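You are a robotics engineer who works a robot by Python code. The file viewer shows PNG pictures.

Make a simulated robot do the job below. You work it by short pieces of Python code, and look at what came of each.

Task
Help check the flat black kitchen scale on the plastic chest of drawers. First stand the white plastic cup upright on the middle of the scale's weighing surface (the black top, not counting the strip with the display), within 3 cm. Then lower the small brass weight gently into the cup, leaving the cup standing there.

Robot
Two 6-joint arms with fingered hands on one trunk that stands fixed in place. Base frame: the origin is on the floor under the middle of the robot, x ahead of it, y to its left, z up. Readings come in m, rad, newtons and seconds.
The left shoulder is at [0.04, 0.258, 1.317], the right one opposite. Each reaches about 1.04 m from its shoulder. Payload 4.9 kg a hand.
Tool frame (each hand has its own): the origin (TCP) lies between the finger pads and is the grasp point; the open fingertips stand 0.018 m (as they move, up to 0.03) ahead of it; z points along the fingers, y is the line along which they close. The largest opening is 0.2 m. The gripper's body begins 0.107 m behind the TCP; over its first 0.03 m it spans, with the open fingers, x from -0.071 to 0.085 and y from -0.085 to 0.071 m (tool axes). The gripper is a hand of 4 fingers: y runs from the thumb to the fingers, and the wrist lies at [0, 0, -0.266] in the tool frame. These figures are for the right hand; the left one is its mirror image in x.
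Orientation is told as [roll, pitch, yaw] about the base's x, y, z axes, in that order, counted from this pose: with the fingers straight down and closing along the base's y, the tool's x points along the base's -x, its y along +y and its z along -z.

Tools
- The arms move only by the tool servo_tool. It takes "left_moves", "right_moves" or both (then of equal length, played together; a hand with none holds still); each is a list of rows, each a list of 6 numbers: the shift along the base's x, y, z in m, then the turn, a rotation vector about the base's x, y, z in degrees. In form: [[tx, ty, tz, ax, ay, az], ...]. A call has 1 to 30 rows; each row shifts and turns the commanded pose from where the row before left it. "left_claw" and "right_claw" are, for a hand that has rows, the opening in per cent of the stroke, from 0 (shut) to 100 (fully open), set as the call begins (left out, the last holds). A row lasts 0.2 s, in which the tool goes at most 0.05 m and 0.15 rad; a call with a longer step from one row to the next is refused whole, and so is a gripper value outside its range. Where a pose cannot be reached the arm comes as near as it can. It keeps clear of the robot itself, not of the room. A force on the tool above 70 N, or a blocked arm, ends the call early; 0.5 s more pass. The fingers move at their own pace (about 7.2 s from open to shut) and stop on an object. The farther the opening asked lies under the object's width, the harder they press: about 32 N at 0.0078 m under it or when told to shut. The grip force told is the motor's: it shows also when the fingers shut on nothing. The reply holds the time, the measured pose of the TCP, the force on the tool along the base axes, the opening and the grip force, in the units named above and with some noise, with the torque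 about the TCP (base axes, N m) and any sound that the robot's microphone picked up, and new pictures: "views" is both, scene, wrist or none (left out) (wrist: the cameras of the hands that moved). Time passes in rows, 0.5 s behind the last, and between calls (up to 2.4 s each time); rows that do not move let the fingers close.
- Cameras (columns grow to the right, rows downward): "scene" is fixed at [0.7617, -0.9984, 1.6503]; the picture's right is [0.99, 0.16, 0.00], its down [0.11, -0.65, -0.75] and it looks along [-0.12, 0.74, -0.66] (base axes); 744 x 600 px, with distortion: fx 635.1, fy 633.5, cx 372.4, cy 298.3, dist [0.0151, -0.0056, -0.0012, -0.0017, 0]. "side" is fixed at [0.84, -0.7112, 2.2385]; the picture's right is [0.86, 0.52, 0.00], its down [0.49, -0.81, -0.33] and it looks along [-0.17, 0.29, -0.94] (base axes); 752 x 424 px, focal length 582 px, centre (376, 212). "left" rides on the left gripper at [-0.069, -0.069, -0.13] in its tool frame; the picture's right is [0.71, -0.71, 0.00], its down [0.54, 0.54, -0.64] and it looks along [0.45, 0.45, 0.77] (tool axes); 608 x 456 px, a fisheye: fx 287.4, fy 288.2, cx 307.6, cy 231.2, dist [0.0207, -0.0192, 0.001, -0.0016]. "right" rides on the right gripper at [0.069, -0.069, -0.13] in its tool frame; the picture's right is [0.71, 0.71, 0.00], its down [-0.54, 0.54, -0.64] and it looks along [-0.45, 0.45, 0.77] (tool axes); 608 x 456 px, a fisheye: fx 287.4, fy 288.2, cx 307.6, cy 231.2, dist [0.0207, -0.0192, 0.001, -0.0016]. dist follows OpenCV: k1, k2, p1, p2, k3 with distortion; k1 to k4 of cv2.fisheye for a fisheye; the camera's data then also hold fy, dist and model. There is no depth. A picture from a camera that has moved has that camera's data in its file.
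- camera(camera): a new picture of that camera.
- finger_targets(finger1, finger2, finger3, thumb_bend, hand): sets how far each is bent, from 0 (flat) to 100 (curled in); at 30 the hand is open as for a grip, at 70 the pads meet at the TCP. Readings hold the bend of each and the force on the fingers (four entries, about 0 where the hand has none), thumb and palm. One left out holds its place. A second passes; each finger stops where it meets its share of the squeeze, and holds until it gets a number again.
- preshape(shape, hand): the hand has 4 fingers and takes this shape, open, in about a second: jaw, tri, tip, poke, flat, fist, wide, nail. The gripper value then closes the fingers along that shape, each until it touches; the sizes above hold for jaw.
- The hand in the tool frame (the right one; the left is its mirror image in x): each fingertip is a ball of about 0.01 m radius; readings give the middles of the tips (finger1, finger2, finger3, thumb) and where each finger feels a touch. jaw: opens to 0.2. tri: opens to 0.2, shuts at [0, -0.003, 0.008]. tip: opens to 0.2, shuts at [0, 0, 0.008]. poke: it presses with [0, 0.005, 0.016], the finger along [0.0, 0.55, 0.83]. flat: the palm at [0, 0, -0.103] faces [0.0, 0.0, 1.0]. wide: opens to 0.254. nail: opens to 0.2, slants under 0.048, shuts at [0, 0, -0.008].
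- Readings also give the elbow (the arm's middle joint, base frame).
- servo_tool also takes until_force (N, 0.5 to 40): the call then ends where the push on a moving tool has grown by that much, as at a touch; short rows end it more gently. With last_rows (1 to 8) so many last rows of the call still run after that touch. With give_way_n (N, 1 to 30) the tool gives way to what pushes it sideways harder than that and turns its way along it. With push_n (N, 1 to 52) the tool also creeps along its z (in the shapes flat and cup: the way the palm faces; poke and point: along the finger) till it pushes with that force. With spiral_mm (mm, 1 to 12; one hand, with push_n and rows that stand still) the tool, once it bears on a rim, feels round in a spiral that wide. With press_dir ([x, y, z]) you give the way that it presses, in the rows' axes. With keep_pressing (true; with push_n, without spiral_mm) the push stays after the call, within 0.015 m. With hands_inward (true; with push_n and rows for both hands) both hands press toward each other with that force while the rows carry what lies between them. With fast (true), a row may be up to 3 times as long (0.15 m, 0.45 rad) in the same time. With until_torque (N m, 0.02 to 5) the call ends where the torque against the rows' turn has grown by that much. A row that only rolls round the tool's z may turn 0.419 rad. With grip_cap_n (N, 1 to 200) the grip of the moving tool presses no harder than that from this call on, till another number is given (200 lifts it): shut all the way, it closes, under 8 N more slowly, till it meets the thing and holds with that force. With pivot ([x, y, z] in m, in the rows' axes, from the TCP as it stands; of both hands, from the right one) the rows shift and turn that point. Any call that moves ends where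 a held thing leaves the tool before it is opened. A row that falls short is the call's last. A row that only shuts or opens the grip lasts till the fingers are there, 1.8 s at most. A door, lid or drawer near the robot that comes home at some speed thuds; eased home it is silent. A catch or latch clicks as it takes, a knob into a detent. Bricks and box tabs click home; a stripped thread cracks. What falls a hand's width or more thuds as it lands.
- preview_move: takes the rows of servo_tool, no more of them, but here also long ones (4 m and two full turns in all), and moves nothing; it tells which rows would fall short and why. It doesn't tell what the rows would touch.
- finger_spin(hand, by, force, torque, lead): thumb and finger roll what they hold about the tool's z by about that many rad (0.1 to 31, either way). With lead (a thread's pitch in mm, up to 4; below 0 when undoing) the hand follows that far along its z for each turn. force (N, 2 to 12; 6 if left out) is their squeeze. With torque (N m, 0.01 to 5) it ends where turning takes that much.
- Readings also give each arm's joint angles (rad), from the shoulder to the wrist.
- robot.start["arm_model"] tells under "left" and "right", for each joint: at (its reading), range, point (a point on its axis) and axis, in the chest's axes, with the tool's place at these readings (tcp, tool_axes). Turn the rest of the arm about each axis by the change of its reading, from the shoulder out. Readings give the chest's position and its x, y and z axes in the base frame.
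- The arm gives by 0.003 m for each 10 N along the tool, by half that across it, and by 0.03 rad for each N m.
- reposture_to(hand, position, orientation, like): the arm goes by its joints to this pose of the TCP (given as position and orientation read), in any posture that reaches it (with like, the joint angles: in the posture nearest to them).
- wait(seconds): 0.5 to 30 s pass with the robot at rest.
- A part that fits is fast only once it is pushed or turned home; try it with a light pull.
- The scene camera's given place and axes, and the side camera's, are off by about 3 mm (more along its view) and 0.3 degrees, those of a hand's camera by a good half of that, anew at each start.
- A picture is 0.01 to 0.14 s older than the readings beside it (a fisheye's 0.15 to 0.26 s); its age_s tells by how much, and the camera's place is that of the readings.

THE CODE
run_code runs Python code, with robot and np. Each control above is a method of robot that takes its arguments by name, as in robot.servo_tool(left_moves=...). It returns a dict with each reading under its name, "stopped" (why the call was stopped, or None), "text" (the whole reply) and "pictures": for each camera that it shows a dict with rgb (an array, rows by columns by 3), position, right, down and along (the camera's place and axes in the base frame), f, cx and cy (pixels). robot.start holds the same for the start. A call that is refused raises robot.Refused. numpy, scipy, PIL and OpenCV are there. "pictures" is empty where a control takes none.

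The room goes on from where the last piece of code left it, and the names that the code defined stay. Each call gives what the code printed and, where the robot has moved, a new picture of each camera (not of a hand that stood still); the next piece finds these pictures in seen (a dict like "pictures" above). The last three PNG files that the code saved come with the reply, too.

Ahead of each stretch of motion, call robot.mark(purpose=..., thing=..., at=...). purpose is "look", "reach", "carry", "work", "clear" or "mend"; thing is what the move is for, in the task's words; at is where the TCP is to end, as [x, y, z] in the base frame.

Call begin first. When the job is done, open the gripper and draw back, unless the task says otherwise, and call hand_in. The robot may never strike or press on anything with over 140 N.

Request:
begin()

```text
The code runs in /workdir/runs/start0.
clock: 0.0
left_position: [0.7194, -0.0422, 1.2677]
left_orientation: [0.002, -0.004, -0.515]
left_ft_force: [1.0, 0.1, 0.6]
left_torque: [-0.01, 0.02, 0.02]
left_gripper_width: 0.1996
left_gripper_force: 0.0
left_shape: jaw
left_bend: [30.0, 30.0, 30.0, 30.0]
left_finger forces: [0.0, 0.1, 0.0, 0.0, 0.1, 0.0]
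left_fingertips: [[-0.1104, -0.0001, 0.0079], [0.0006, 0.1099, 0.0076], [0.1107, 0.0001, 0.0089], [-0.0003, -0.1098, 0.0079]]
left_joint angles: [1.765, -0.401, 0.0, 0.204, 1.101, -2.546, 2.501]
left_elbow: [0.3724, 0.1105, 1.4173]
right_position: [0.4492, -0.5132, 1.2182]
right_orientation: [0.0, -0.002, -0.515]
right_ft_force: [-0.3, 0.8, 0.6]
right_torque: [0.03, -0.02, 0.05]
right_gripper_width: 0.1999
right_gripper_force: 0.1
right_shape: jaw
right_bend: [30.0, 30.0, 30.0, 30.0]
right_finger forces: [0.1, 0.0, 0.1, 0.1, 0.1, 0.1]
right_fingertips: [[0.1081, 0.0, 0.0084], [-0.0003, 0.1095, 0.0086], [-0.1096, 0.0005, 0.0078], [-0.0002, -0.1096, 0.0093]]
right_joint angles: [0.086, 2.047, 0.0, 1.874, -1.669, 1.834, 1.777]
right_elbow: [0.0587, -0.59, 1.4903]
chest position: [-0.0001, 0.0001, 1.3169]
chest axes: [[1.0, 0.0, 0.0], [0.0, 1.0, 0.0], [0.0, 0.0, 1.0]]
at 0 s; pictures: scene, right, left, side
```

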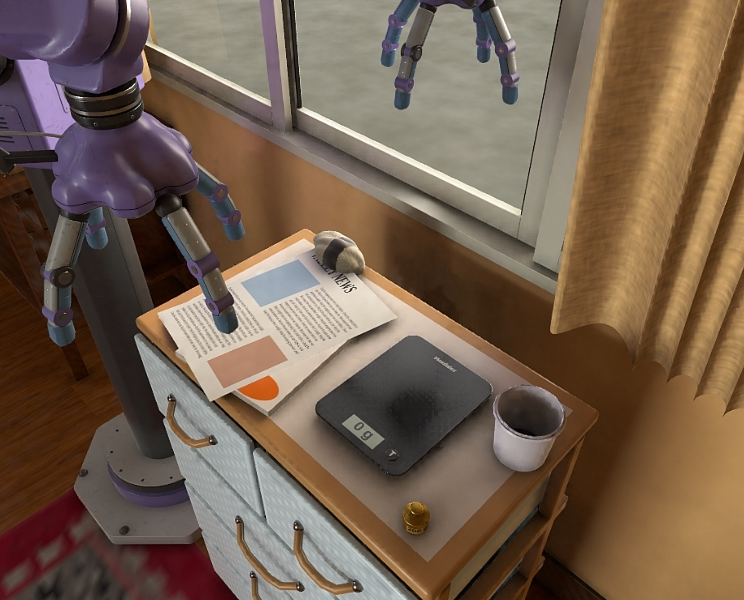

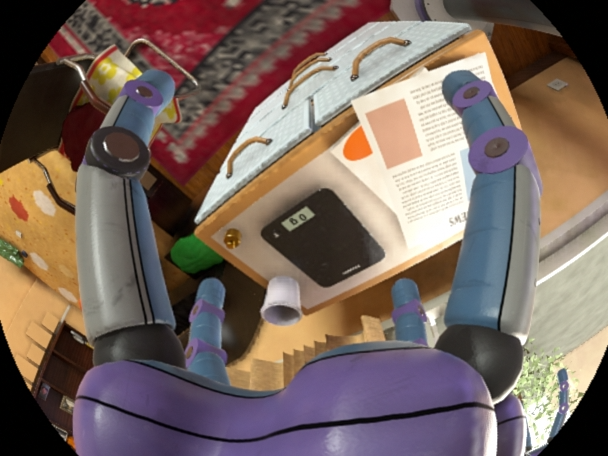

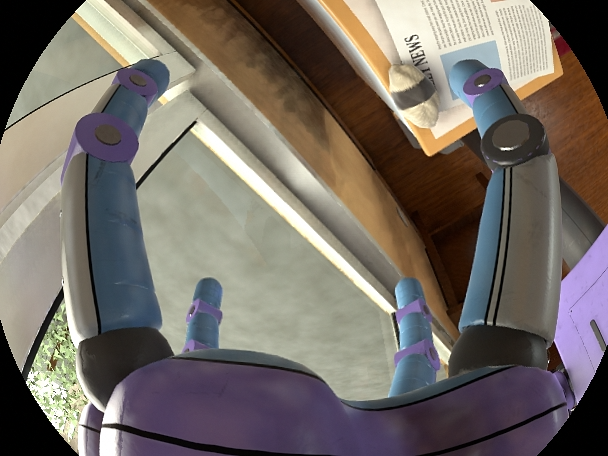

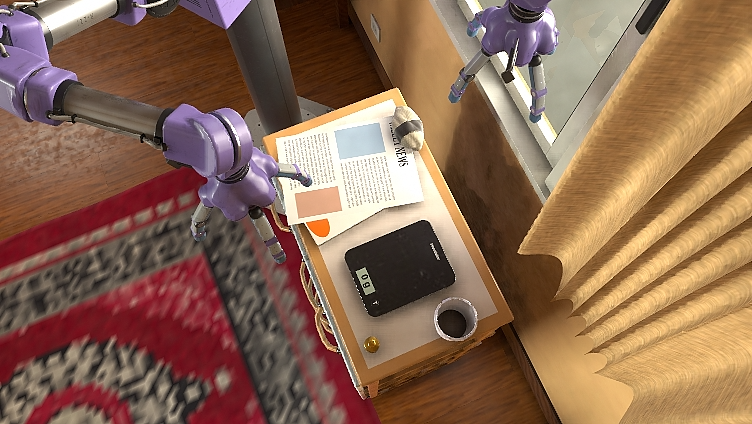

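```python
import numpy as np, cv2
from PIL import Image
S=robot.start
print(S.keys())
P=S['pictures']
for k,v in P.items():
    print(k,{a:(b if a!='rgb' else b.shape) for a,b in v.items()})
print(S['arm_model'])
def crop(p,box,s,name):
    x0,y0,x1,y1=box
    im=Image.fromarray(p['rgb']).crop(box).resize(((x1-x0)*s,(y1-y0)*s),Image.BICUBIC)
    im.save(name)
crop(P['scene'],(300,320,600,560),4,'a.png')
crop(P['side'],(330,205,510,385),6,'b.png')
crop(P['right'],(190,170,410,340),5,'c.png')
```

```text
dict_keys(['stopped', 'text', 'clock', 'left_position', 'left_orientation', 'left_ft_force', 'left_torque', 'left_gripper_width', 'left_gripper_force', 'left_shape', 'left_bend', 'left_finger forces', 'left_fingertips', 'left_joint angles', 'left_elbow', 'right_position', 'right_orientation', 'right_ft_force', 'right_torque', 'right_gripper_width', 'right_gripper_force', 'right_shape', 'right_bend', 'right_finger forces', 'right_fingertips', 'right_joint angles', 'right_elbow', 'chest position', 'chest axes', 'pictures', 'arm_model'])
scene {'position': array([ 0.7617, -0.9984,  1.6503]), 'right': array([0.9868, 0.1619, 0.    ]), 'down': array([ 0.1071, -0.6529, -0.7498]), 'along': array([-0.1214,  0.7399, -0.6616]), 'f': 635.1, 'cx': 372.4, 'cy': 298.3, 'fy': 633.5, 'dist': array([ 0.0151, -0.0056, -0.0012, -0.0017,  0.    ]), 'model': 'radial', 'age_s': 0.043, 'rgb': (600, 744, 3)}
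right {'position': array([ 0.3557, -0.5377,  1.3465]), 'right': array([-2.681e-01,  9.634e-01,  5.000e-04]), 'down': array([0.7379, 0.2051, 0.6431]), 'along': array([ 0.6195,  0.1728, -0.7658]), 'f': 287.4, 'cx': 307.6, 'cy': 231.2, 'fy': 288.2, 'dist': array([ 0.0207, -0.0192,  0.001 , -0.0016]), 'model': 'fisheye', 'age_s': 0.212, 'rgb': (456, 608, 3)}
left {'position': array([ 0.745 , -0.1358,  1.3977]), 'right': array([-0.9642, -0.2655, -0.0041]), 'down': array([-0.2061,  0.7387,  0.6418]), 'along': array([-0.1673,  0.6196, -0.7669]), 'f': 287.4, 'cx': 307.6, 'cy': 231.2, 'fy': 288.2, 'dist': array([ 0.0207, -0.0192,  0.001 , -0.0016]), 'model': 'fisheye', 'age_s': 0.188, 'rgb': (456, 608, 3)}
side {'position': array([ 0.84  , -0.7112,  2.2385]), 'right': array([0.8562, 0.5166, 0.    ]), 'down': array([ 0.4868, -0.8068, -0.3347]), 'along': array([-0.1729,  0.2866, -0.9423]), 'f': 582.5, 'cx': 376.0, 'cy': 212.0, 'age_s': 0.024, 'rgb': (424, 752, 3)}
{'left': {'at': [1.7647, -0.4009, 0.0, 0.20455, 1.10095, -2.54678, 2.50053], 'range': [[-1.15192, 2.96706], [-0.40143, 2.56563], [0.0, 0.0], [0.03491, 2.51327], [-2.86234, 2.86234], [-2.86234, 2.86234], [-3.00197, 3.00197]], 'point': [[0.04, 0.1816, 0.0], [0.04, 0.2581, 0.0], [0.1411, 0.2144, 0.0199], [0.3708, 0.1125, 0.0984], [0.4907, 0.0612, 0.1156], [0.7194, -0.0421, 0.2165], [0.7195, -0.0421, 0.1615]], 'axis': [[0.0, -1.0, 0.0], [-0.1927, 0.0, 0.9813], [0.0, 0.0, 0.0], [-0.3829, -0.9207, -0.0752], [-0.8455, 0.3821, -0.373], [-0.8604, -0.1086, 0.498], [-0.0026, 0.0, 1.0]], 'slides': [False, False, False, False, False, False, False], 'tcp': [0.7201, -0.0421, -0.0492], 'tool_axes': [[-0.8701, 0.4928, -0.0022], [0.4928, 0.8701, 0.0013], [0.0026, 0.0, -1.0]]}, 'right': {'at': [0.08587, 2.04727, 0.0, 1.87413, -1.66871, 1.83469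, 1.7764], 'range': [[-1.15192, 2.96706], [-0.40143, 2.56563], [0.0, 0.0], [0.03491, 2.51327], [-2.86234, 2.86234], [-2.86234, 2.86234], [-3.00197, 3.00197]], 'point': [[0.04, -0.1817, 0.0], [0.04, -0.2581, 0.0], [0.0356, -0.3576, 0.0512], [0.058, -0.5897, 0.1733], [0.189, -0.5837, 0.1815], [0.4494, -0.5119, 0.1667], [0.4494, -0.5119, 0.1117]], 'axis': [[0.0, -1.0, 0.0], [-0.9963, 0.0, -0.0857], [0.0, 0.0, 0.0], [-0.0762, 0.4587, 0.8853], [0.9626, 0.2654, -0.0547], [0.2638, 0.8247, -0.5002], [-0.0001, 0.0, -1.0]], 'slides': [False, False, False, False, False, False, False], 'tcp': [0.4494, -0.5119, -0.099], 'tool_axes': [[-0.8702, 0.4927, 0.0001], [0.4927, 0.8702, -0.0001], [-0.0001, 0.0, -1.0]]}}
at 0 s; pictures: a.png, b.png, c.png
```

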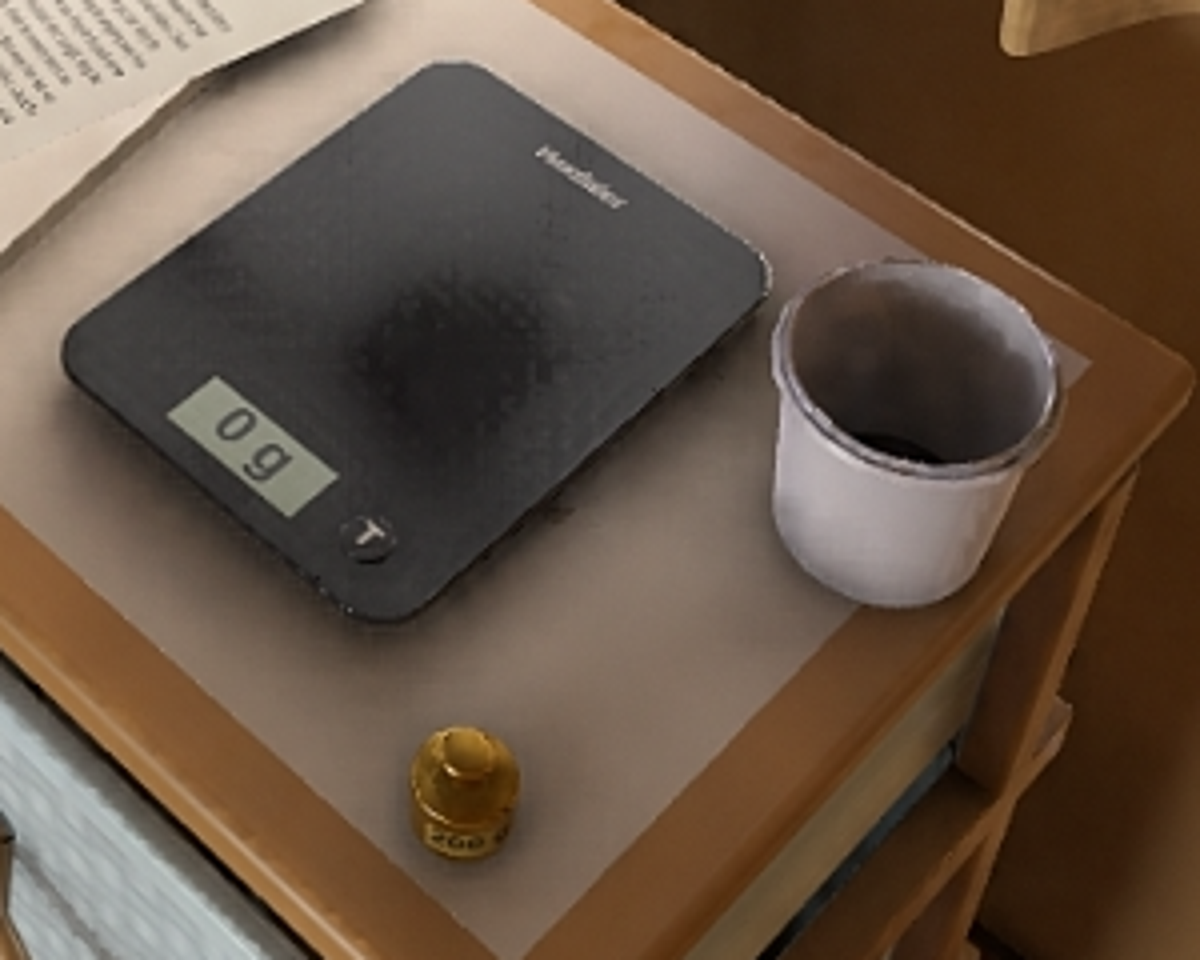

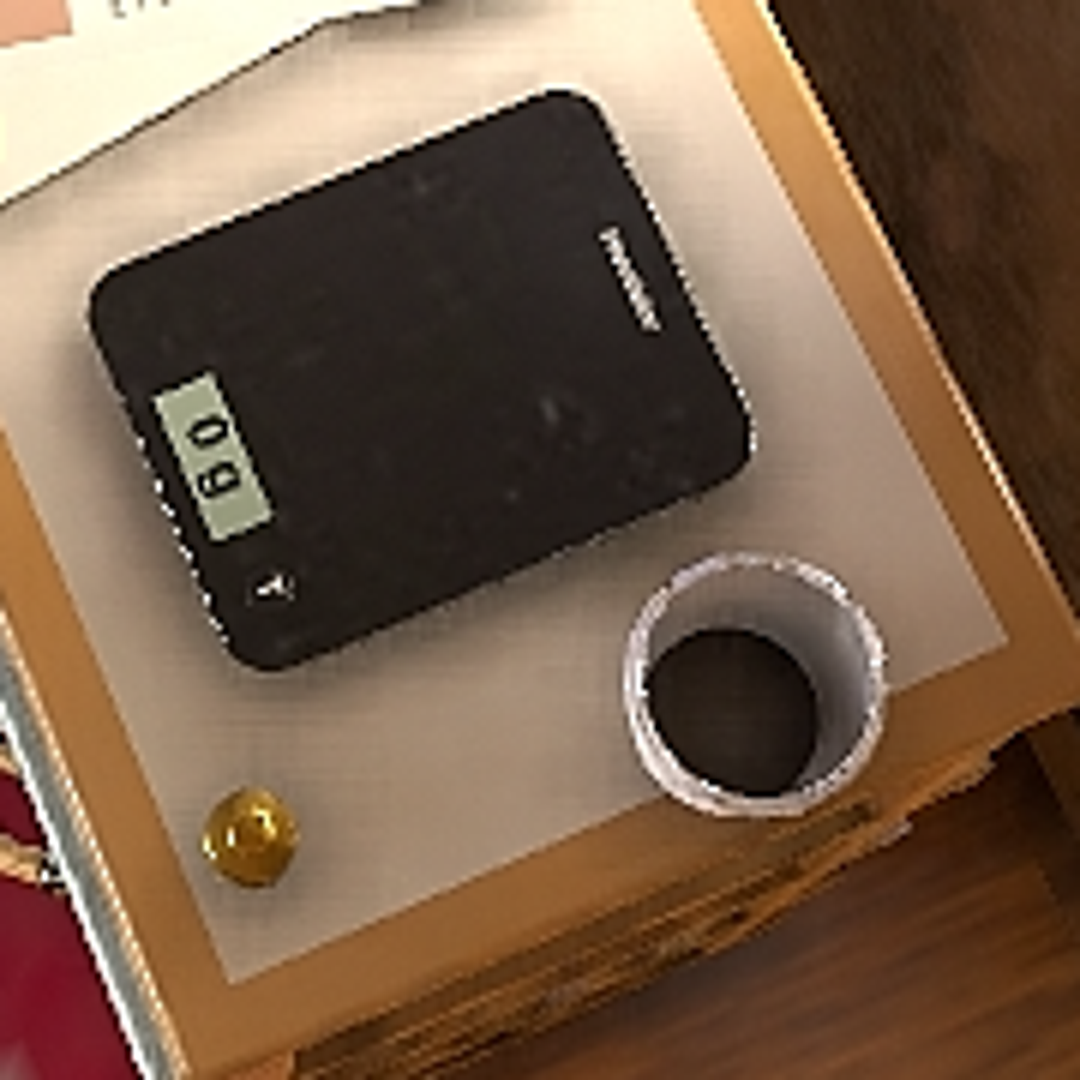

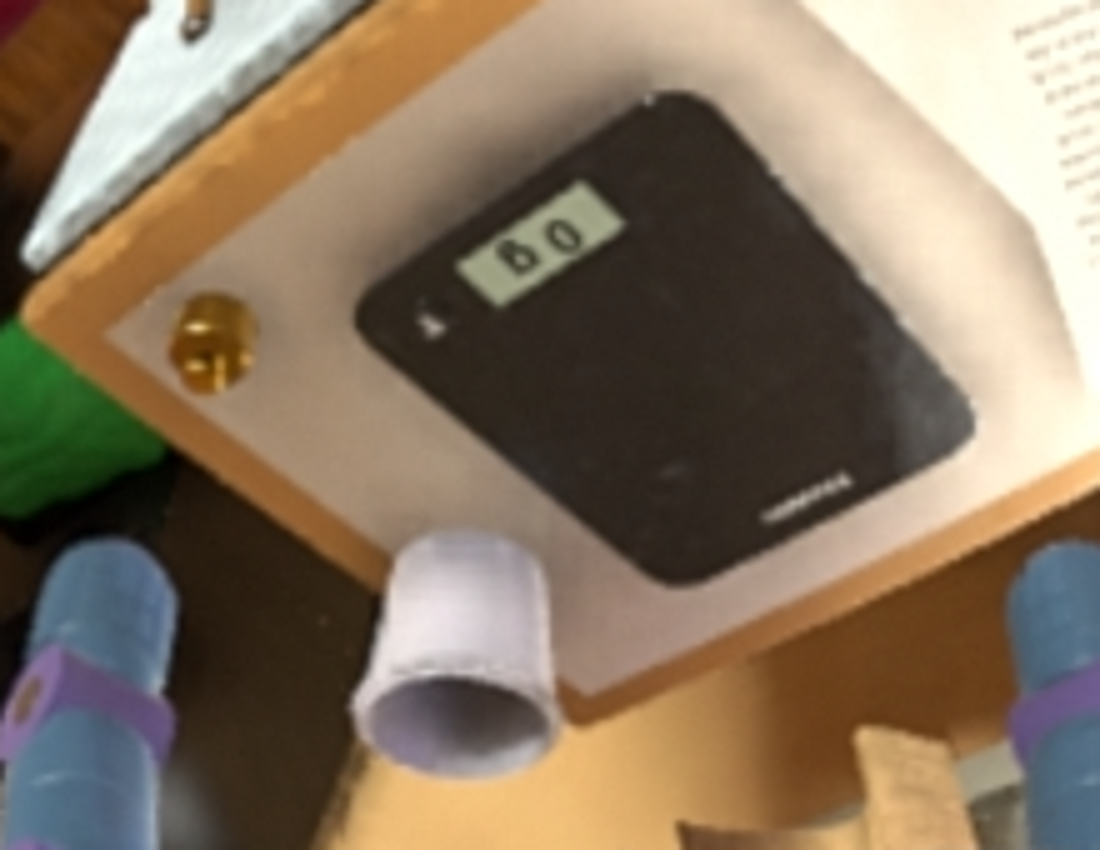

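```python
from scipy.optimize import least_squares
from scipy.spatial.transform import Rotation as Rot
def K_(p): return np.array([[p['f'],0,p['cx']],[0,p.get('fy',p['f']),p['cy']],[0,0,1.]])
def Rm(p):
    R=np.array([p['right'],p['down'],p['along']],float)
    u,s,vt=np.linalg.svd(R); return u@vt
def ray(p,uv):
    pt=np.array([[uv]],float)
    m=p.get('model')
    if m=='fisheye': n=cv2.fisheye.undistortPoints(pt,K_(p),np.array(p['dist'],float))[0,0]
    elif m=='radial': n=cv2.undistortPoints(pt,K_(p),np.array(p['dist'],float))[0,0]
    else: n=np.array([(uv[0]-p['cx'])/p['f'],(uv[1]-p['cy'])/p['f']])
    d=Rm(p).T@np.array([n[0],n[1],1]); return np.array(p['position'],float),d/np.linalg.norm(d)
def proj(p,X):
    X=np.atleast_2d(np.array(X,float)); c=(X-p['position'])@Rm(p).T
    m=p.get('model')
    if m=='fisheye': return cv2.fisheye.projectPoints(c[None],np.zeros(3),np.zeros(3),K_(p),np.array(p['dist'],float))[0][0]
    d=np.array(p['dist'],float) if m=='radial' else np.zeros(5)
    return cv2.projectPoints(c,np.zeros(3),np.zeros(3),K_(p),d)[0][:,0]
def tri(obs):
    A=np.zeros((3,3));b=np.zeros(3)
    for p,uv in obs:
        o,d=ray(p,uv);M=np.eye(3)-np.outer(d,d);A+=M;b+=M@o
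    X=np.linalg.solve(A,b)
    return X,[np.round(proj(p,X)[0]-uv,1) for p,uv in obs]
def onz(p,uv,z):
    o,d=ray(p,uv);return o+d*(z-o[2])/d[2]
a=lambda u,v:(P['scene'],np.array([300+u/4-.5,320+v/4-.5]))
b=lambda u,v:(P['side'],np.array([330+u/6-.5,205+v/6-.5]))
c=lambda u,v:(P['right'],np.array([190+u/5-.5,170+v/5-.5]))
np.set_printoptions(precision=4,suppress=True)
pts={'d1':[a(216,376),b(213,373),c(627,221)],'d2':[a(167,413),b(154,397),c(583,181)],'d3':[a(291,517),b(216,543),c(456,265)],'d4':[a(339,478),b(273,518),c(498,306)],
'T':[a(370,534),b(273,585),c(432,322)],'logo':[a(582,178),b(630,280),c(808,498)],
'corner_in_front':[a(510,972),b(233,984),c(103,335)],'corner_in_back':[a(1091,363),b(1008,641),c(587,696)],
'cuprim':[a(917,365),b(757,682),c(457,722)],'wtop':[a(466,748),b(250,832),c(203,372)]}
for k,o in pts.items():
    print(k,*tri(o), tri(o[:2])[0])
```

```text
d1 [ 0.6461 -0.4429  0.9332] [array([ 1.8, -0.7]), array([-0.9,  0.1]), array([ 0.1, -0.5])] [ 0.6449 -0.4405  0.9278]
d2 [ 0.6323 -0.463   0.9351] [array([ 1.7, -0.7]), array([-0.8,  0.2]), array([ 0.1, -0.5])] [ 0.631  -0.4607  0.9296]
d3 [ 0.6817 -0.498   0.9338] [array([ 1.7, -0.6]), array([-0.7, -0.1]), array([-0.1, -0.5])] [ 0.6809 -0.4965  0.9295]
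d4 [ 0.6955 -0.4791  0.9343] [array([ 1.8, -1.2]), array([-0.7,  0.1]), array([-0.2, -0.8])] [ 0.6943 -0.4768  0.9276]
T [ 0.7089 -0.5013  0.9358] [array([ 1.6, -1. ]), array([-0.7,  0.2]), array([-0. , -0.6])] [ 0.708  -0.499   0.9296]
logo [ 0.7657 -0.3271  0.9332] [array([ 1. , -0.6]), array([-0.5, -0.1]), array([-0.1, -0.4])] [ 0.7654 -0.3255  0.9297]
corner_in_front [ 0.7704 -0.6316  0.9145] [array([ 2.3, -2. ]), array([-0.7,  0.2]), array([-0.3, -1. ])] [ 0.7695 -0.6295  0.9039]
corner_in_back [ 0.9562 -0.3721  0.9158] [array([ 1.3, -0.7]), array([-0.6,  0. ]), array([ 0. , -0.4])] [ 0.9567 -0.3697  0.9107]
cuprim [ 0.8793 -0.4517  0.9966] [array([ 1.5, -0.3]), array([-0.8, -0.1]), array([ 0.2, -0.2])] [ 0.8794 -0.45    0.9933]
wtop [ 0.7491 -0.5833  0.9475] [array([1.3, 0.3]), array([-0.6, -0.5]), array([-0.1, -0. ])] [ 0.7491 -0.5834  0.9475]
at 0 s; pictures: none, as the robot has not moved
```

```python
R0=np.diag([-1.,1,-1])
def Rtool(o): return Rot.from_euler('xyz',o).as_matrix()@R0
def tips(r,h): return np.array(r[h+'_position'])+np.array(r[h+'_fingertips'])@Rtool(r[h+'_orientation']).T
from PIL import ImageDraw
def view(p,box,s,name=None,pts=[],curves=[],circ=[]):
    x0,y0,x1,y1=box
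    im=Image.fromarray(p['rgb']).crop(box).resize(((x1-x0)*s,(y1-y0)*s),Image.BICUBIC)
    d=ImageDraw.Draw(im)
    f=lambda X:(proj(p,X)+.5-[x0,y0])*s
    for X in pts:
        u,v=f(X)[0]; d.line([u-5,v,u+5,v],fill='red');d.line([u,v-5,u,v+5],fill='red')
    for X,r in circ:
        u,v=f(X)[0]; rr=r*p['f']/np.dot(X-p['position'],p['along'])*s
        d.ellipse([u-rr,v-rr,u+rr,v+rr],outline='red')
    for C in curves:
        d.line([tuple(q) for q in f(C)],fill=(0,255,0))
    if name: im.save(name)
    return im
# average several frames to cut grain
def avg(cam,n=6):
    ps=[robot.camera(camera=cam)['pictures'][cam] for i in range(n)]
    p=dict(ps[-1]); p['rgb']=np.mean([q['rgb'] for q in ps],0).round().astype(np.uint8)
    for k in ['position','right','down','along']: p[k]=np.mean([q[k] for q in ps],0)
    return p
T=np.vstack([tips(S,'right'),tips(S,'left')])
for cam,nm in [('scene','a.png'),('side','b.png')]:
    W=Image.new('RGB',(1280,640))
    for i,X in enumerate(T):
        u,v=proj(P[cam],X)[0].round().astype(int)
        print(cam,i,proj(P[cam],X)[0],(u-20,v-20))
        W.paste(view(P[cam],(u-20,v-20,u+20,v+20),8,pts=[X],circ=[(X,0.01)]),(i%4*320,i//4*320))
    W.save(nm)
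```

```text
scene 0 [101.2942 242.5365] (np.int64(81), np.int64(223))
scene 1 [236.2512 234.0397] (np.int64(216), np.int64(214))
scene 2 [228.3698 322.8047] (np.int64(208), np.int64(303))
scene 3 [ 67.4861 336.1097] (np.int64(47), np.int64(316))
scene 4 [510.1255  97.4496] (np.int64(490), np.int64(77))
scene 5 [483.8975  56.7915] (np.int64(464), np.int64(37))
scene 6 [388.9964  61.8961] (np.int64(369), np.int64(42))
scene 7 [403.5209 102.8431] (np.int64(384), np.int64(83))
side 0 [228.295  163.1667] (np.int64(208), np.int64(143))
side 1 [304.3418 182.6682] (np.int64(284), np.int64(163))
side 2 [278.2195 258.0165] (np.int64(258), np.int64(238))
side 3 [198.6617 236.6122] (np.int64(179), np.int64(217))
side 4 [532.6754 116.6972] (np.int64(513), np.int64(97))
side 5 [546.739   49.0817] (np.int64(527), np.int64(29))
side 6 [469.7898  31.8761] (np.int64(450), np.int64(12))
side 7 [452.5856  97.3777] (np.int64(433), np.int64(77))
at 0 s; pictures: a.png, b.png
```

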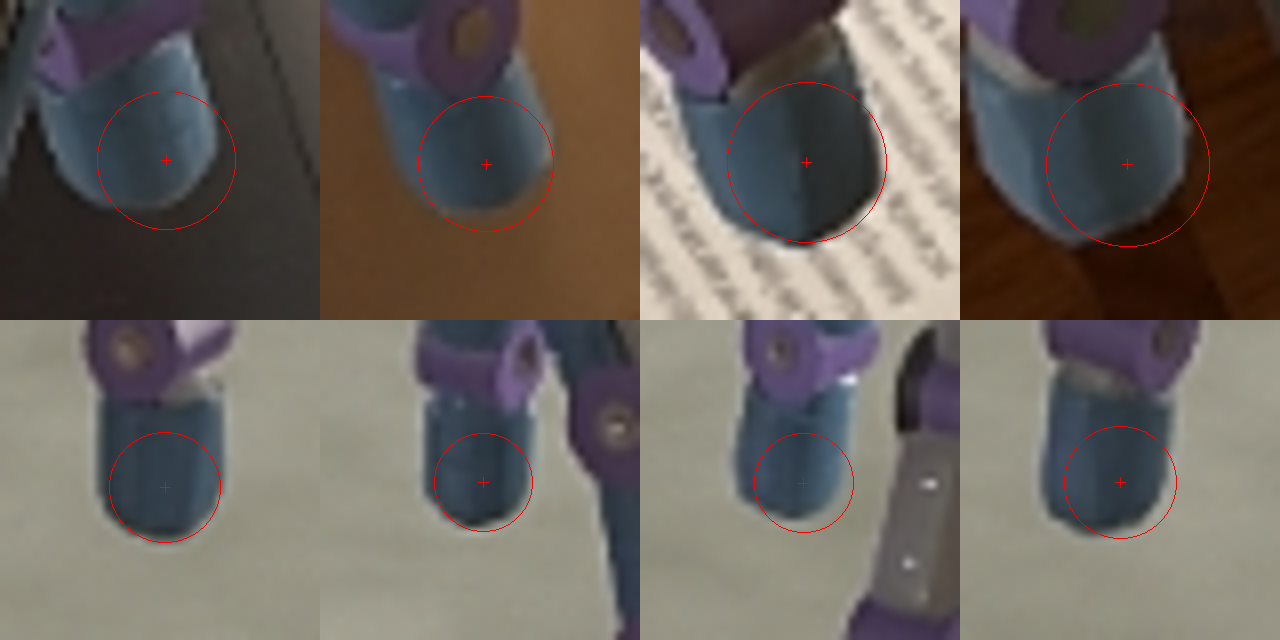

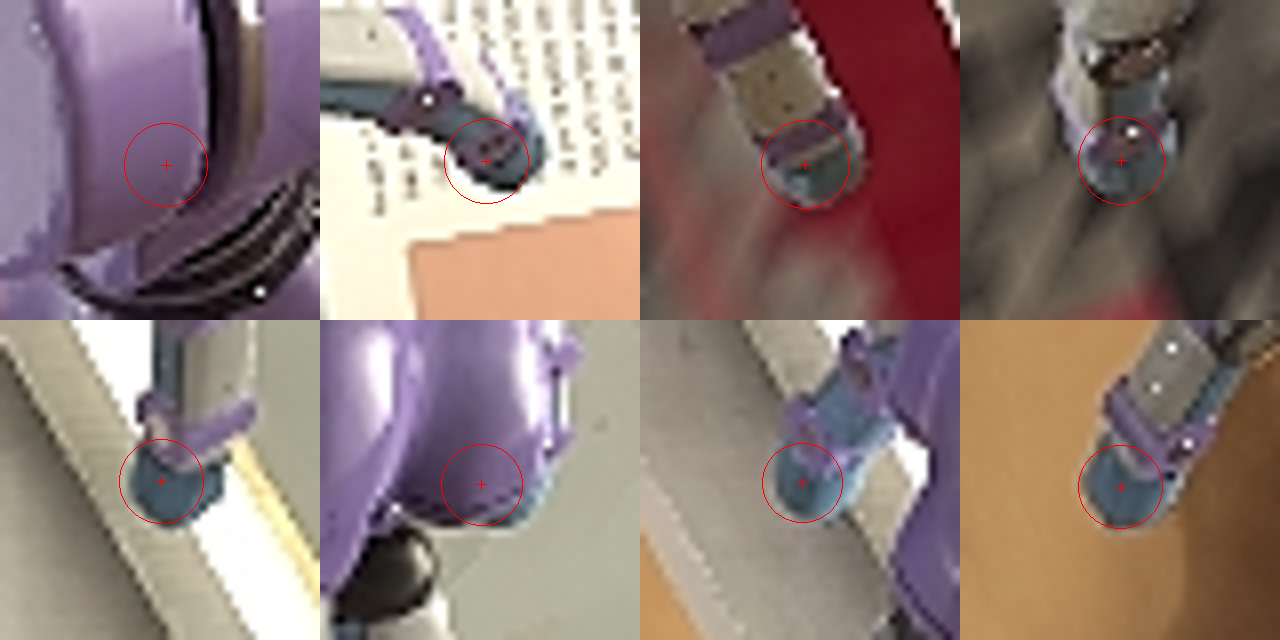

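```python
off={'scene':{0:(-3.0,-2.4),1:(-1.4,-2.2),2:(-1.4,0),3:(-4,-1),4:(-.4,-.3),5:(-.5,-1),6:(-1.5,-1.7),7:(-2,-1)},
'side':{1:(1.8,-1.7),2:(1.2,-.5),3:(.5,-1),4:(1.7,0),6:(1.4,0),7:(.3,0)}}
def adj(p,d):
    q=dict(p);R=Rot.from_rotvec(d[3:]).as_matrix()@Rm(p)
    q['position']=np.array(p['position'])+Rm(p).T@d[:3];q['right'],q['down'],q['along']=R
    return q
names=['scene','side','right']
keys=list(pts)[:9]
X0=np.array([tri(pts[k])[0] for k in keys])
def res(x):
    D=x[:18].reshape(3,6);X=x[18:].reshape(-1,3);r=[]
    for j,n in enumerate(names):
        q=adj(P[n],D[j]);k=1 if j<2 else .6
        r+=list(D[j]/(k*np.array([.002,.002,.004,.0035,.0035,.0035])))
        for i,kk in enumerate(keys): r+=list((proj(q,X[i])[0]-pts[kk][j][1])/.4)
        for i,o in off.get(n,{}).items(): r+=list((proj(q,T[i])[0]-proj(P[n],T[i])[0]-o)/1.0)
    z=X[[0,1,2,3,5],2]; r+=list((z-z.mean())/.0007); r.append((X[6,2]-X[7,2])/.001)
    return np.array(r)
sol=least_squares(res,np.r_[np.zeros(18),X0.ravel()],x_scale=0.003)
D=dict(zip(names,sol.x[:18].reshape(3,6)));print(D,sol.cost)
XX=dict(zip(keys,sol.x[18:].reshape(-1,3)))
for k in XX: print(k,XX[k])
Q={n:adj(avg(n),D[n]) for n in names}
view(Q['scene'],(395,492,437,542),16,'a.png')
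view(Q['scene'],(480,372,580,482),9,'b.png')
W=Image.new('RGB',(1280,640))
W.paste(view(Q['right'],(216,222,248,254),20),(0,0));W.paste(view(Q['side'],(356,328,388,360),20),(640,0));W.save('c.png')
```

```text
{'scene': array([ 0.0002,  0.0001,  0.0032,  0.0007, -0.0023,  0.0024]), 'side': array([-0.0006,  0.0002, -0.0007,  0.0008,  0.0011,  0.0015]), 'right': array([-0.0004, -0.0007, -0.0017, -0.0011,  0.0009, -0.0003])} 12.450931917805505
d1 [ 0.6464 -0.444   0.9329]
d2 [ 0.6328 -0.4636  0.9335]
d3 [ 0.6821 -0.4989  0.9332]
d4 [ 0.6959 -0.4801  0.9333]
T [ 0.7094 -0.5023  0.9352]
logo [ 0.7661 -0.3281  0.933 ]
corner_in_front [ 0.7705 -0.6331  0.9148]
corner_in_back [ 0.9563 -0.3728  0.9153]
cuprim [ 0.8792 -0.4527  0.9972]
at 0 s; pictures: a.png, b.png, c.png
```

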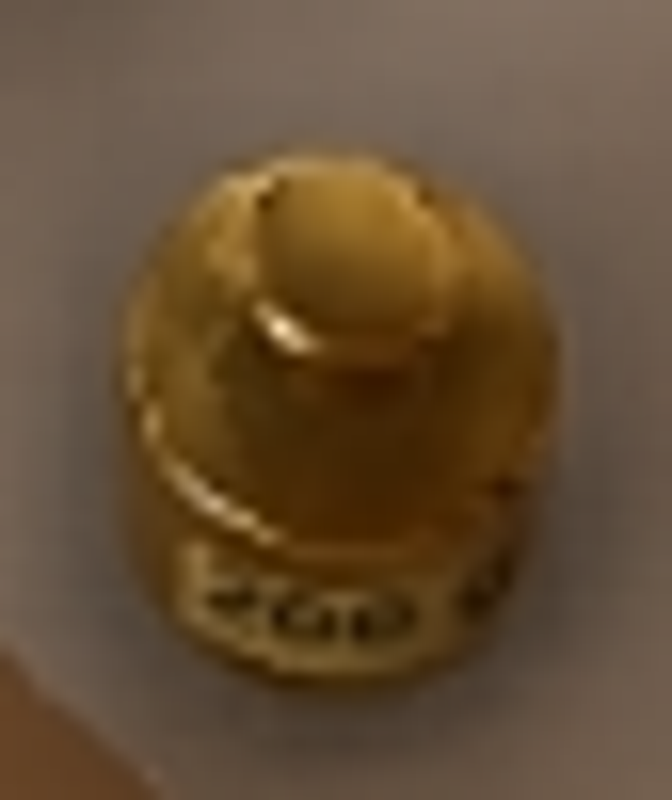

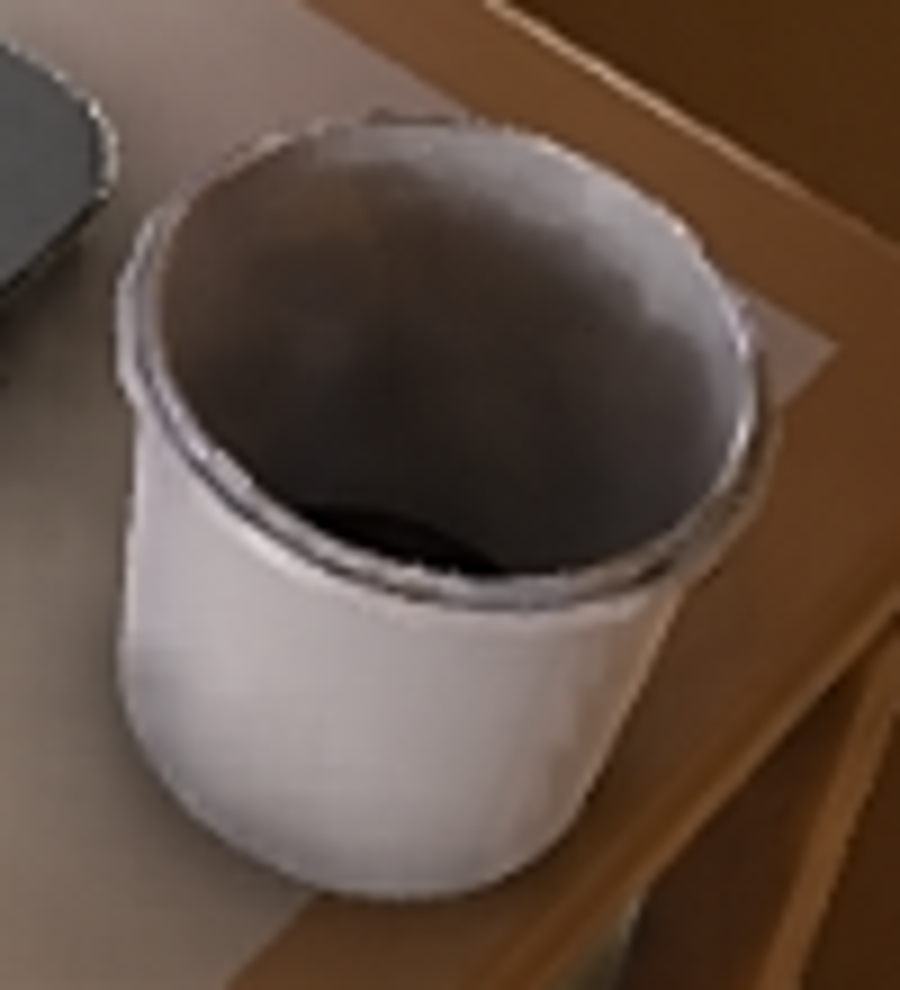

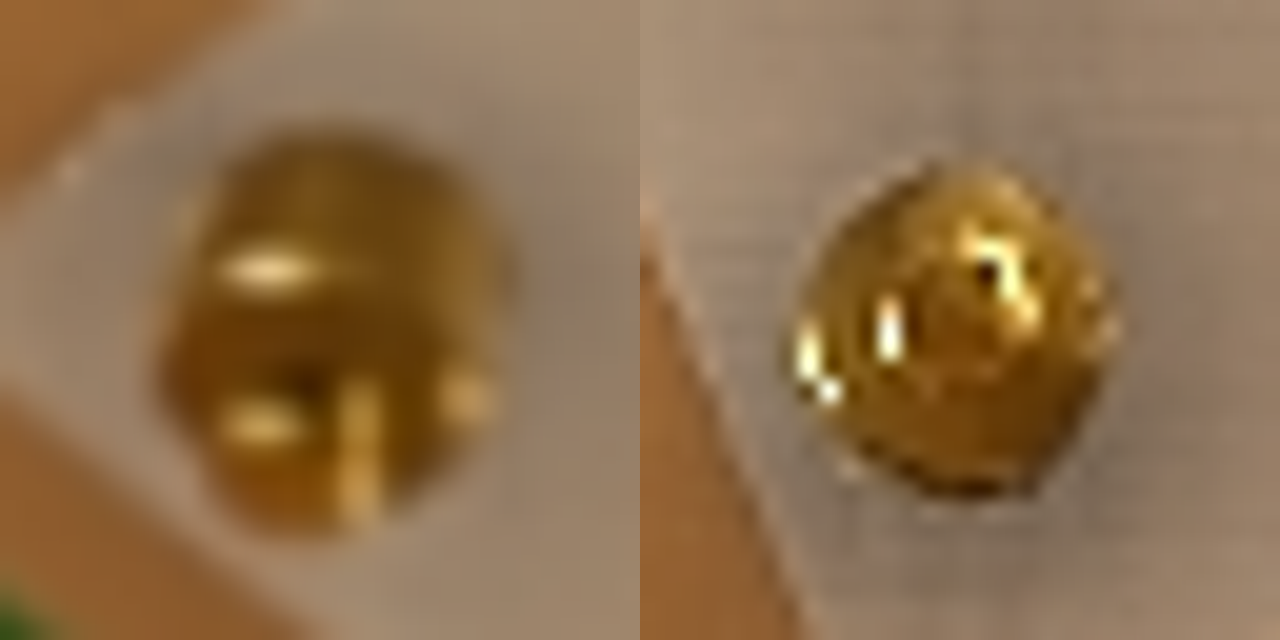

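```python
def circle(c,z,r,n=48):
    t=np.linspace(0,2*np.pi,n);return np.c_[c[0]+r*np.cos(t),c[1]+r*np.sin(t),np.full(n,z)]
ZT=0.915;ZS=0.933
wk=tri([(Q['scene'],np.array([395+350/16-.5,492+255/16-.5])),(Q['right'],np.array([216+295/20-.5,222+475/20-.5])),(Q['side'],np.array([356+312/20-.5,328+310/20-.5]))]);print('knob',wk)
ws=tri([(Q['scene'],np.array([395+343/16-.5,492+365/16-.5])),(Q['right'],np.array([216+325/20-.5,222+385/20-.5])),(Q['side'],np.array([356+313/20-.5,328+325/20-.5]))]);print('shoulder',ws)
Wc=ws[0][:2];Cc=XX['cuprim'][:2]
# scale edges
def line(p,q):return p,q-p
def isect(l,m):
    t=np.linalg.solve(np.c_[l[1][:2],-m[1][:2]],(m[0]-l[0])[:2]);return l[0]+t[0]*l[1]
sa=lambda u,v:onz(Q['scene'],a(u,v)[1],ZS)
sb=lambda u,v:onz(Q['side'],b(u,v)[1],ZS)
L=[line(sb(130,262),sb(520,97)),line(sb(610,130),sb(742,400)),line(sb(710,490),sb(310,660)),line(sb(215,620),sb(100,355))]
cor=np.array([isect(L[i],L[(i+1)%4]) for i in range(4)]);print(cor,np.linalg.norm(cor-np.roll(cor,1,0),axis=1))
L=[line(sa(90,314),sa(410,78)),line(sa(500,80),sa(745,243)),line(sa(740,320),sa(430,595)),line(sa(330,598),sa(85,385))]
cor2=np.array([isect(L[i],L[(i+1)%4]) for i in range(4)]);print(cor2)
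ctr=cor.mean(0);ax=(cor[0]+cor[1]-cor[2]-cor[3]);ax/=np.linalg.norm(ax)
print('ctr',ctr,ax,[(k,(XX[k]-ctr)@ax) for k in ['d1','d2','d4','T']],(cor-ctr)@ax)
tgt=ctr+ax*0.022
def cupc(c,z0): return [circle(c,z0+.082,.0455),circle(c,z0+.082,.041),circle(c,z0,.036),circle(c,z0+.004,.033)]
def wc(c,z0): return [circle(c,z0,.0165),circle(c,z0+.026,.0165),circle(c,z0+.038,.0075)]
cv=cupc(Cc,ZT)+wc(Wc,ZT)+[np.vstack([cor,cor[:1]]),circle(tgt,ZS,.036)]
view(Q['scene'],(300,320,600,560),4,'a.png',curves=cv,pts=[tgt])
view(Q['side'],(330,205,510,385),6,'b.png',curves=cv,pts=[tgt])
view(Q['right'],(190,170,410,340),5,'c.png',curves=cv,pts=[tgt])
print(tgt)
```

```text
knob (array([ 0.7501, -0.5846,  0.9489]), [array([-0.3,  0.2]), array([-0.3, -0. ]), array([ 0.3, -0.3])])
shoulder (array([ 0.7504, -0.5847,  0.9347]), [array([-0.2, -0.4]), array([-0.5, -0.3]), array([ 0.4, -0.1])])
[[ 0.7071 -0.2639  0.933 ]
 [ 0.8473 -0.3635  0.933 ]
 [ 0.7197 -0.5402  0.933 ]
 [ 0.5817 -0.4432  0.933 ]] [0.2188 0.172  0.218  0.1687]
[[ 0.7092 -0.266   0.933 ]
 [ 0.8462 -0.3635  0.933 ]
 [ 0.7177 -0.5404  0.933 ]
 [ 0.5836 -0.4422  0.933 ]]
ctr [ 0.714  -0.4027  0.933 ] [0.5792 0.8152 0.    ] [('d1', np.float64(-0.07277513462822617)), ('d2', np.float64(-0.0966629838269932)), ('d4', np.float64(-0.07354931052184939)), ('T', np.float64(-0.08384280331326736))] [ 0.1092  0.1092 -0.1088 -0.1096]
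[ 0.7267 -0.3848  0.933 ]
at 0 s; pictures: a.png, b.png, c.png
```

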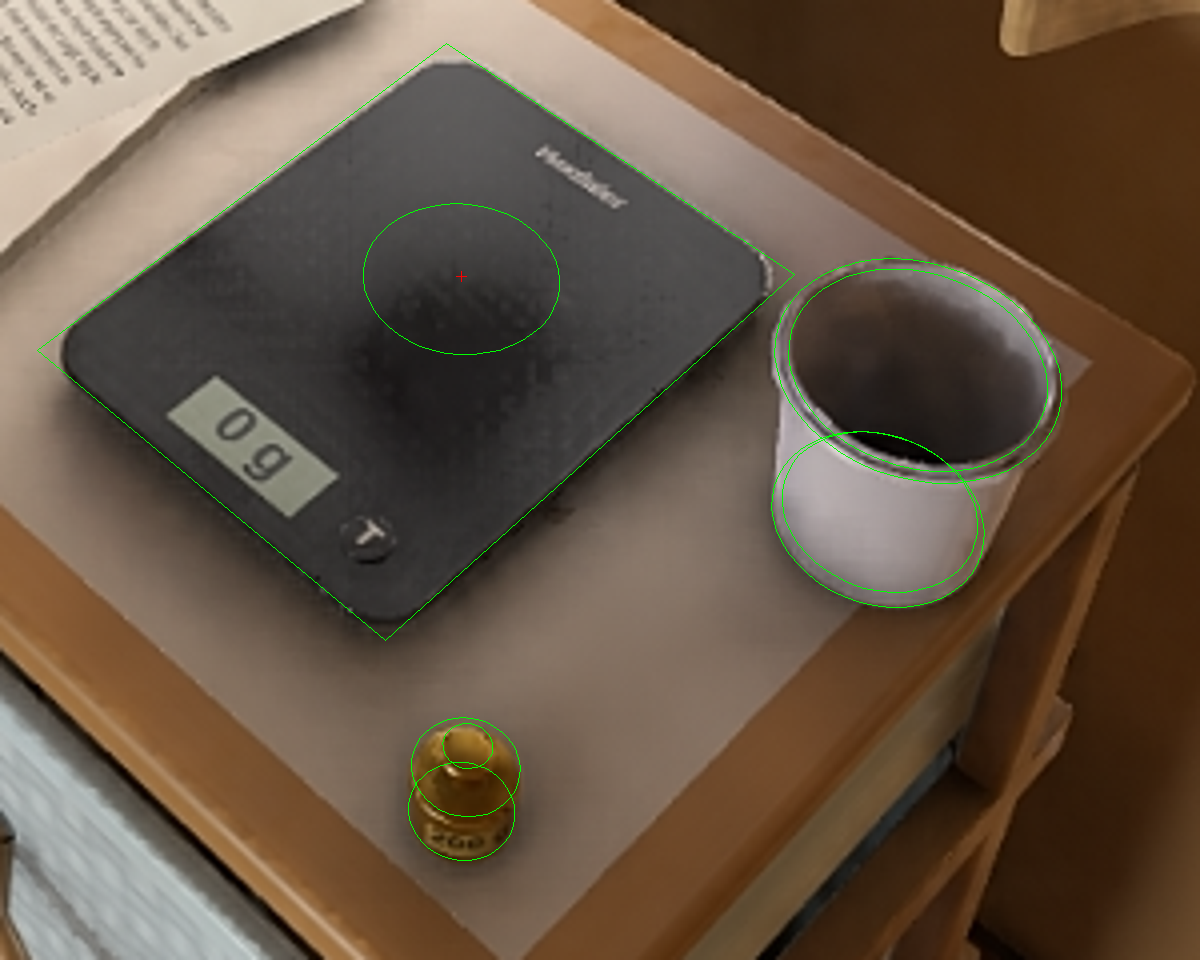

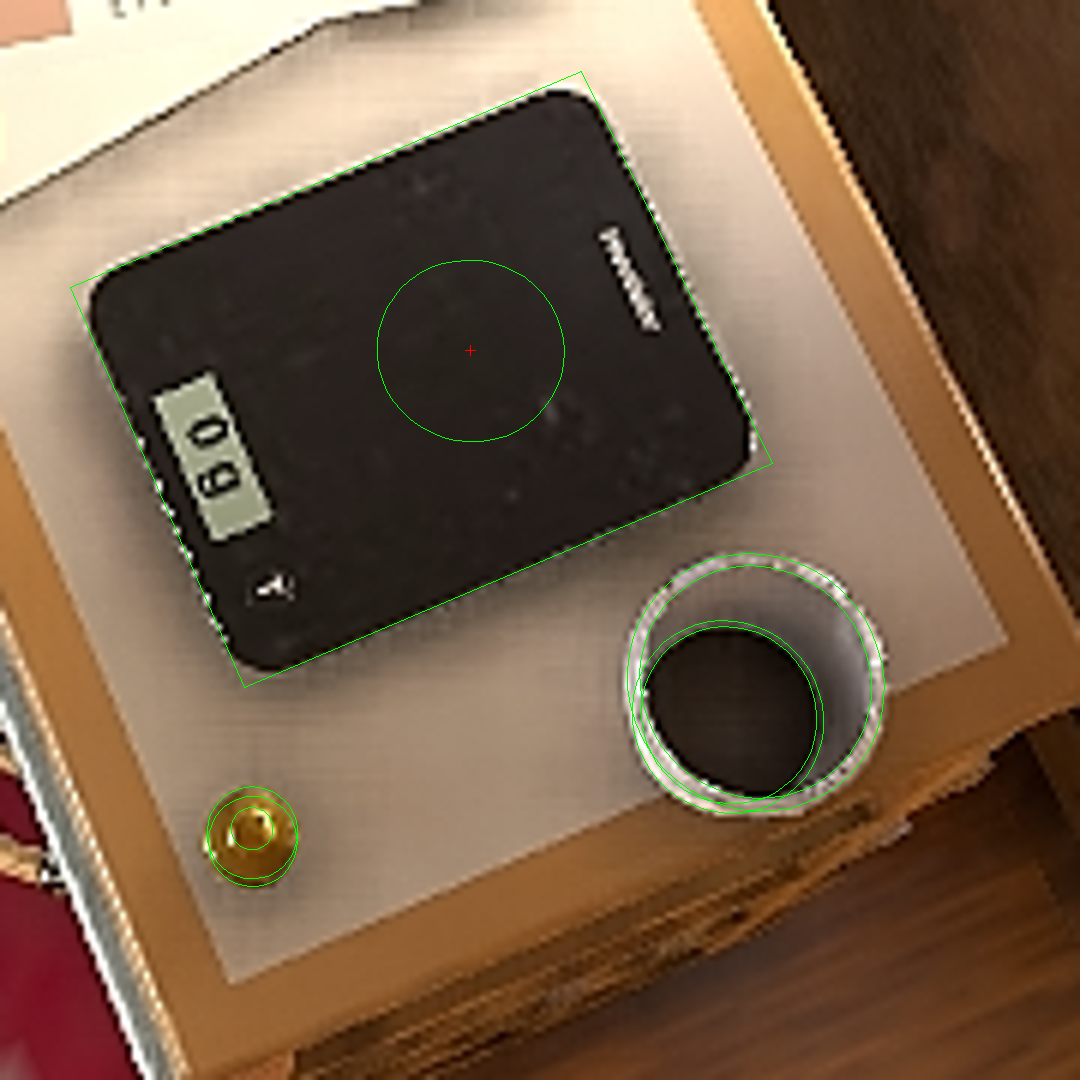

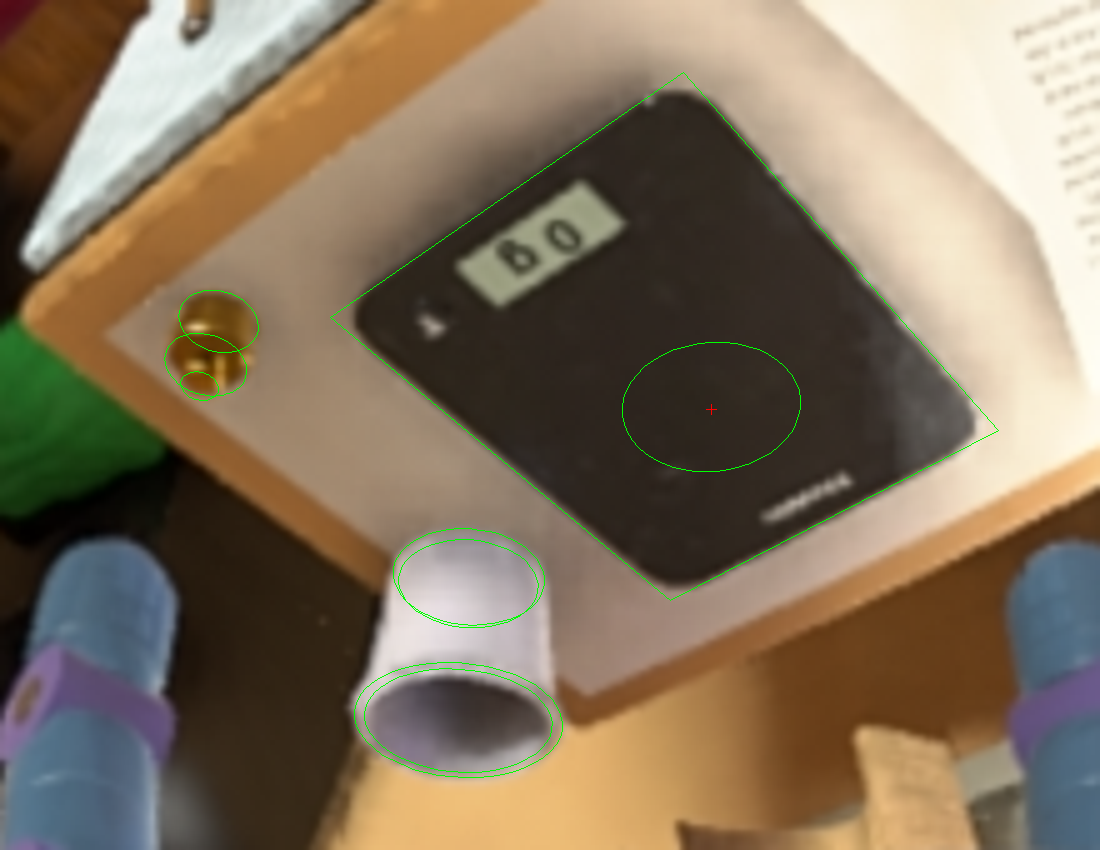

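```python
def rect(p,o,eu,ev,ur,vr,res=0.00025,grid=0.01):
    us=np.arange(ur[0],ur[1],res);vs=np.arange(vr[0],vr[1],res)
    U,V=np.meshgrid(us,vs);X=o+U[...,None]*eu+V[...,None]*ev
    uv=proj(p,X.reshape(-1,3)).reshape(len(vs),len(us),2).astype(np.float32)
    im=Image.fromarray(cv2.remap(p['rgb'],uv[...,0],uv[...,1],cv2.INTER_CUBIC));d=ImageDraw.Draw(im)
    for u in np.arange(np.ceil(ur[0]/grid),ur[1]/grid):
        for v in np.arange(np.ceil(vr[0]/grid),vr[1]/grid):
            x,y=(u*grid-ur[0])/res,(v*grid-vr[0])/res
            d.line([x-2,y,x+2,y],fill='lime');d.line([x,y-2,x,y+2],fill='lime')
        d.text(((u*grid-ur[0])/res-6,0),'%d'%round(u*grid*1000),fill='yellow')
    for v in np.arange(np.ceil(vr[0]/grid),vr[1]/grid): d.text((0,(v*grid-vr[0])/res-5),'%d'%round(v*grid*1000),fill='yellow')
    return im
Rt=Rtool(S['right_orientation']);o=np.array(S['right_position'])
rect(Q['scene'],o,-Rt[:,0],Rt[:,2],(0,.16),(-.17,.04)).save('a.png')
rect(Q['right'],o,Rt[:,0],Rt[:,2],(0,.16),(-.17,.04)).save('b.png')
rect(Q['right'],o,Rt[:,1],Rt[:,2],(-.16,.16),(-.17,.04)).save('c.png')
print('curtain corner',tri([(Q['scene'],np.array([552,332.])),(Q['side'],np.array([518,252.]))]))
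print('curtain 2',tri([(Q['scene'],np.array([634,366.])),(Q['side'],np.array([556,301.]))]))
```

```text
curtain corner (array([ 0.9317, -0.2293,  0.9319]), [array([0.4, 0.1]), array([-0.2, -0.2])])
curtain 2 (array([ 1.0532, -0.2875,  0.9342]), [array([2.6, 0.8]), array([-1.2, -1.3])])
at 0 s; pictures: a.png, b.png, c.png
```

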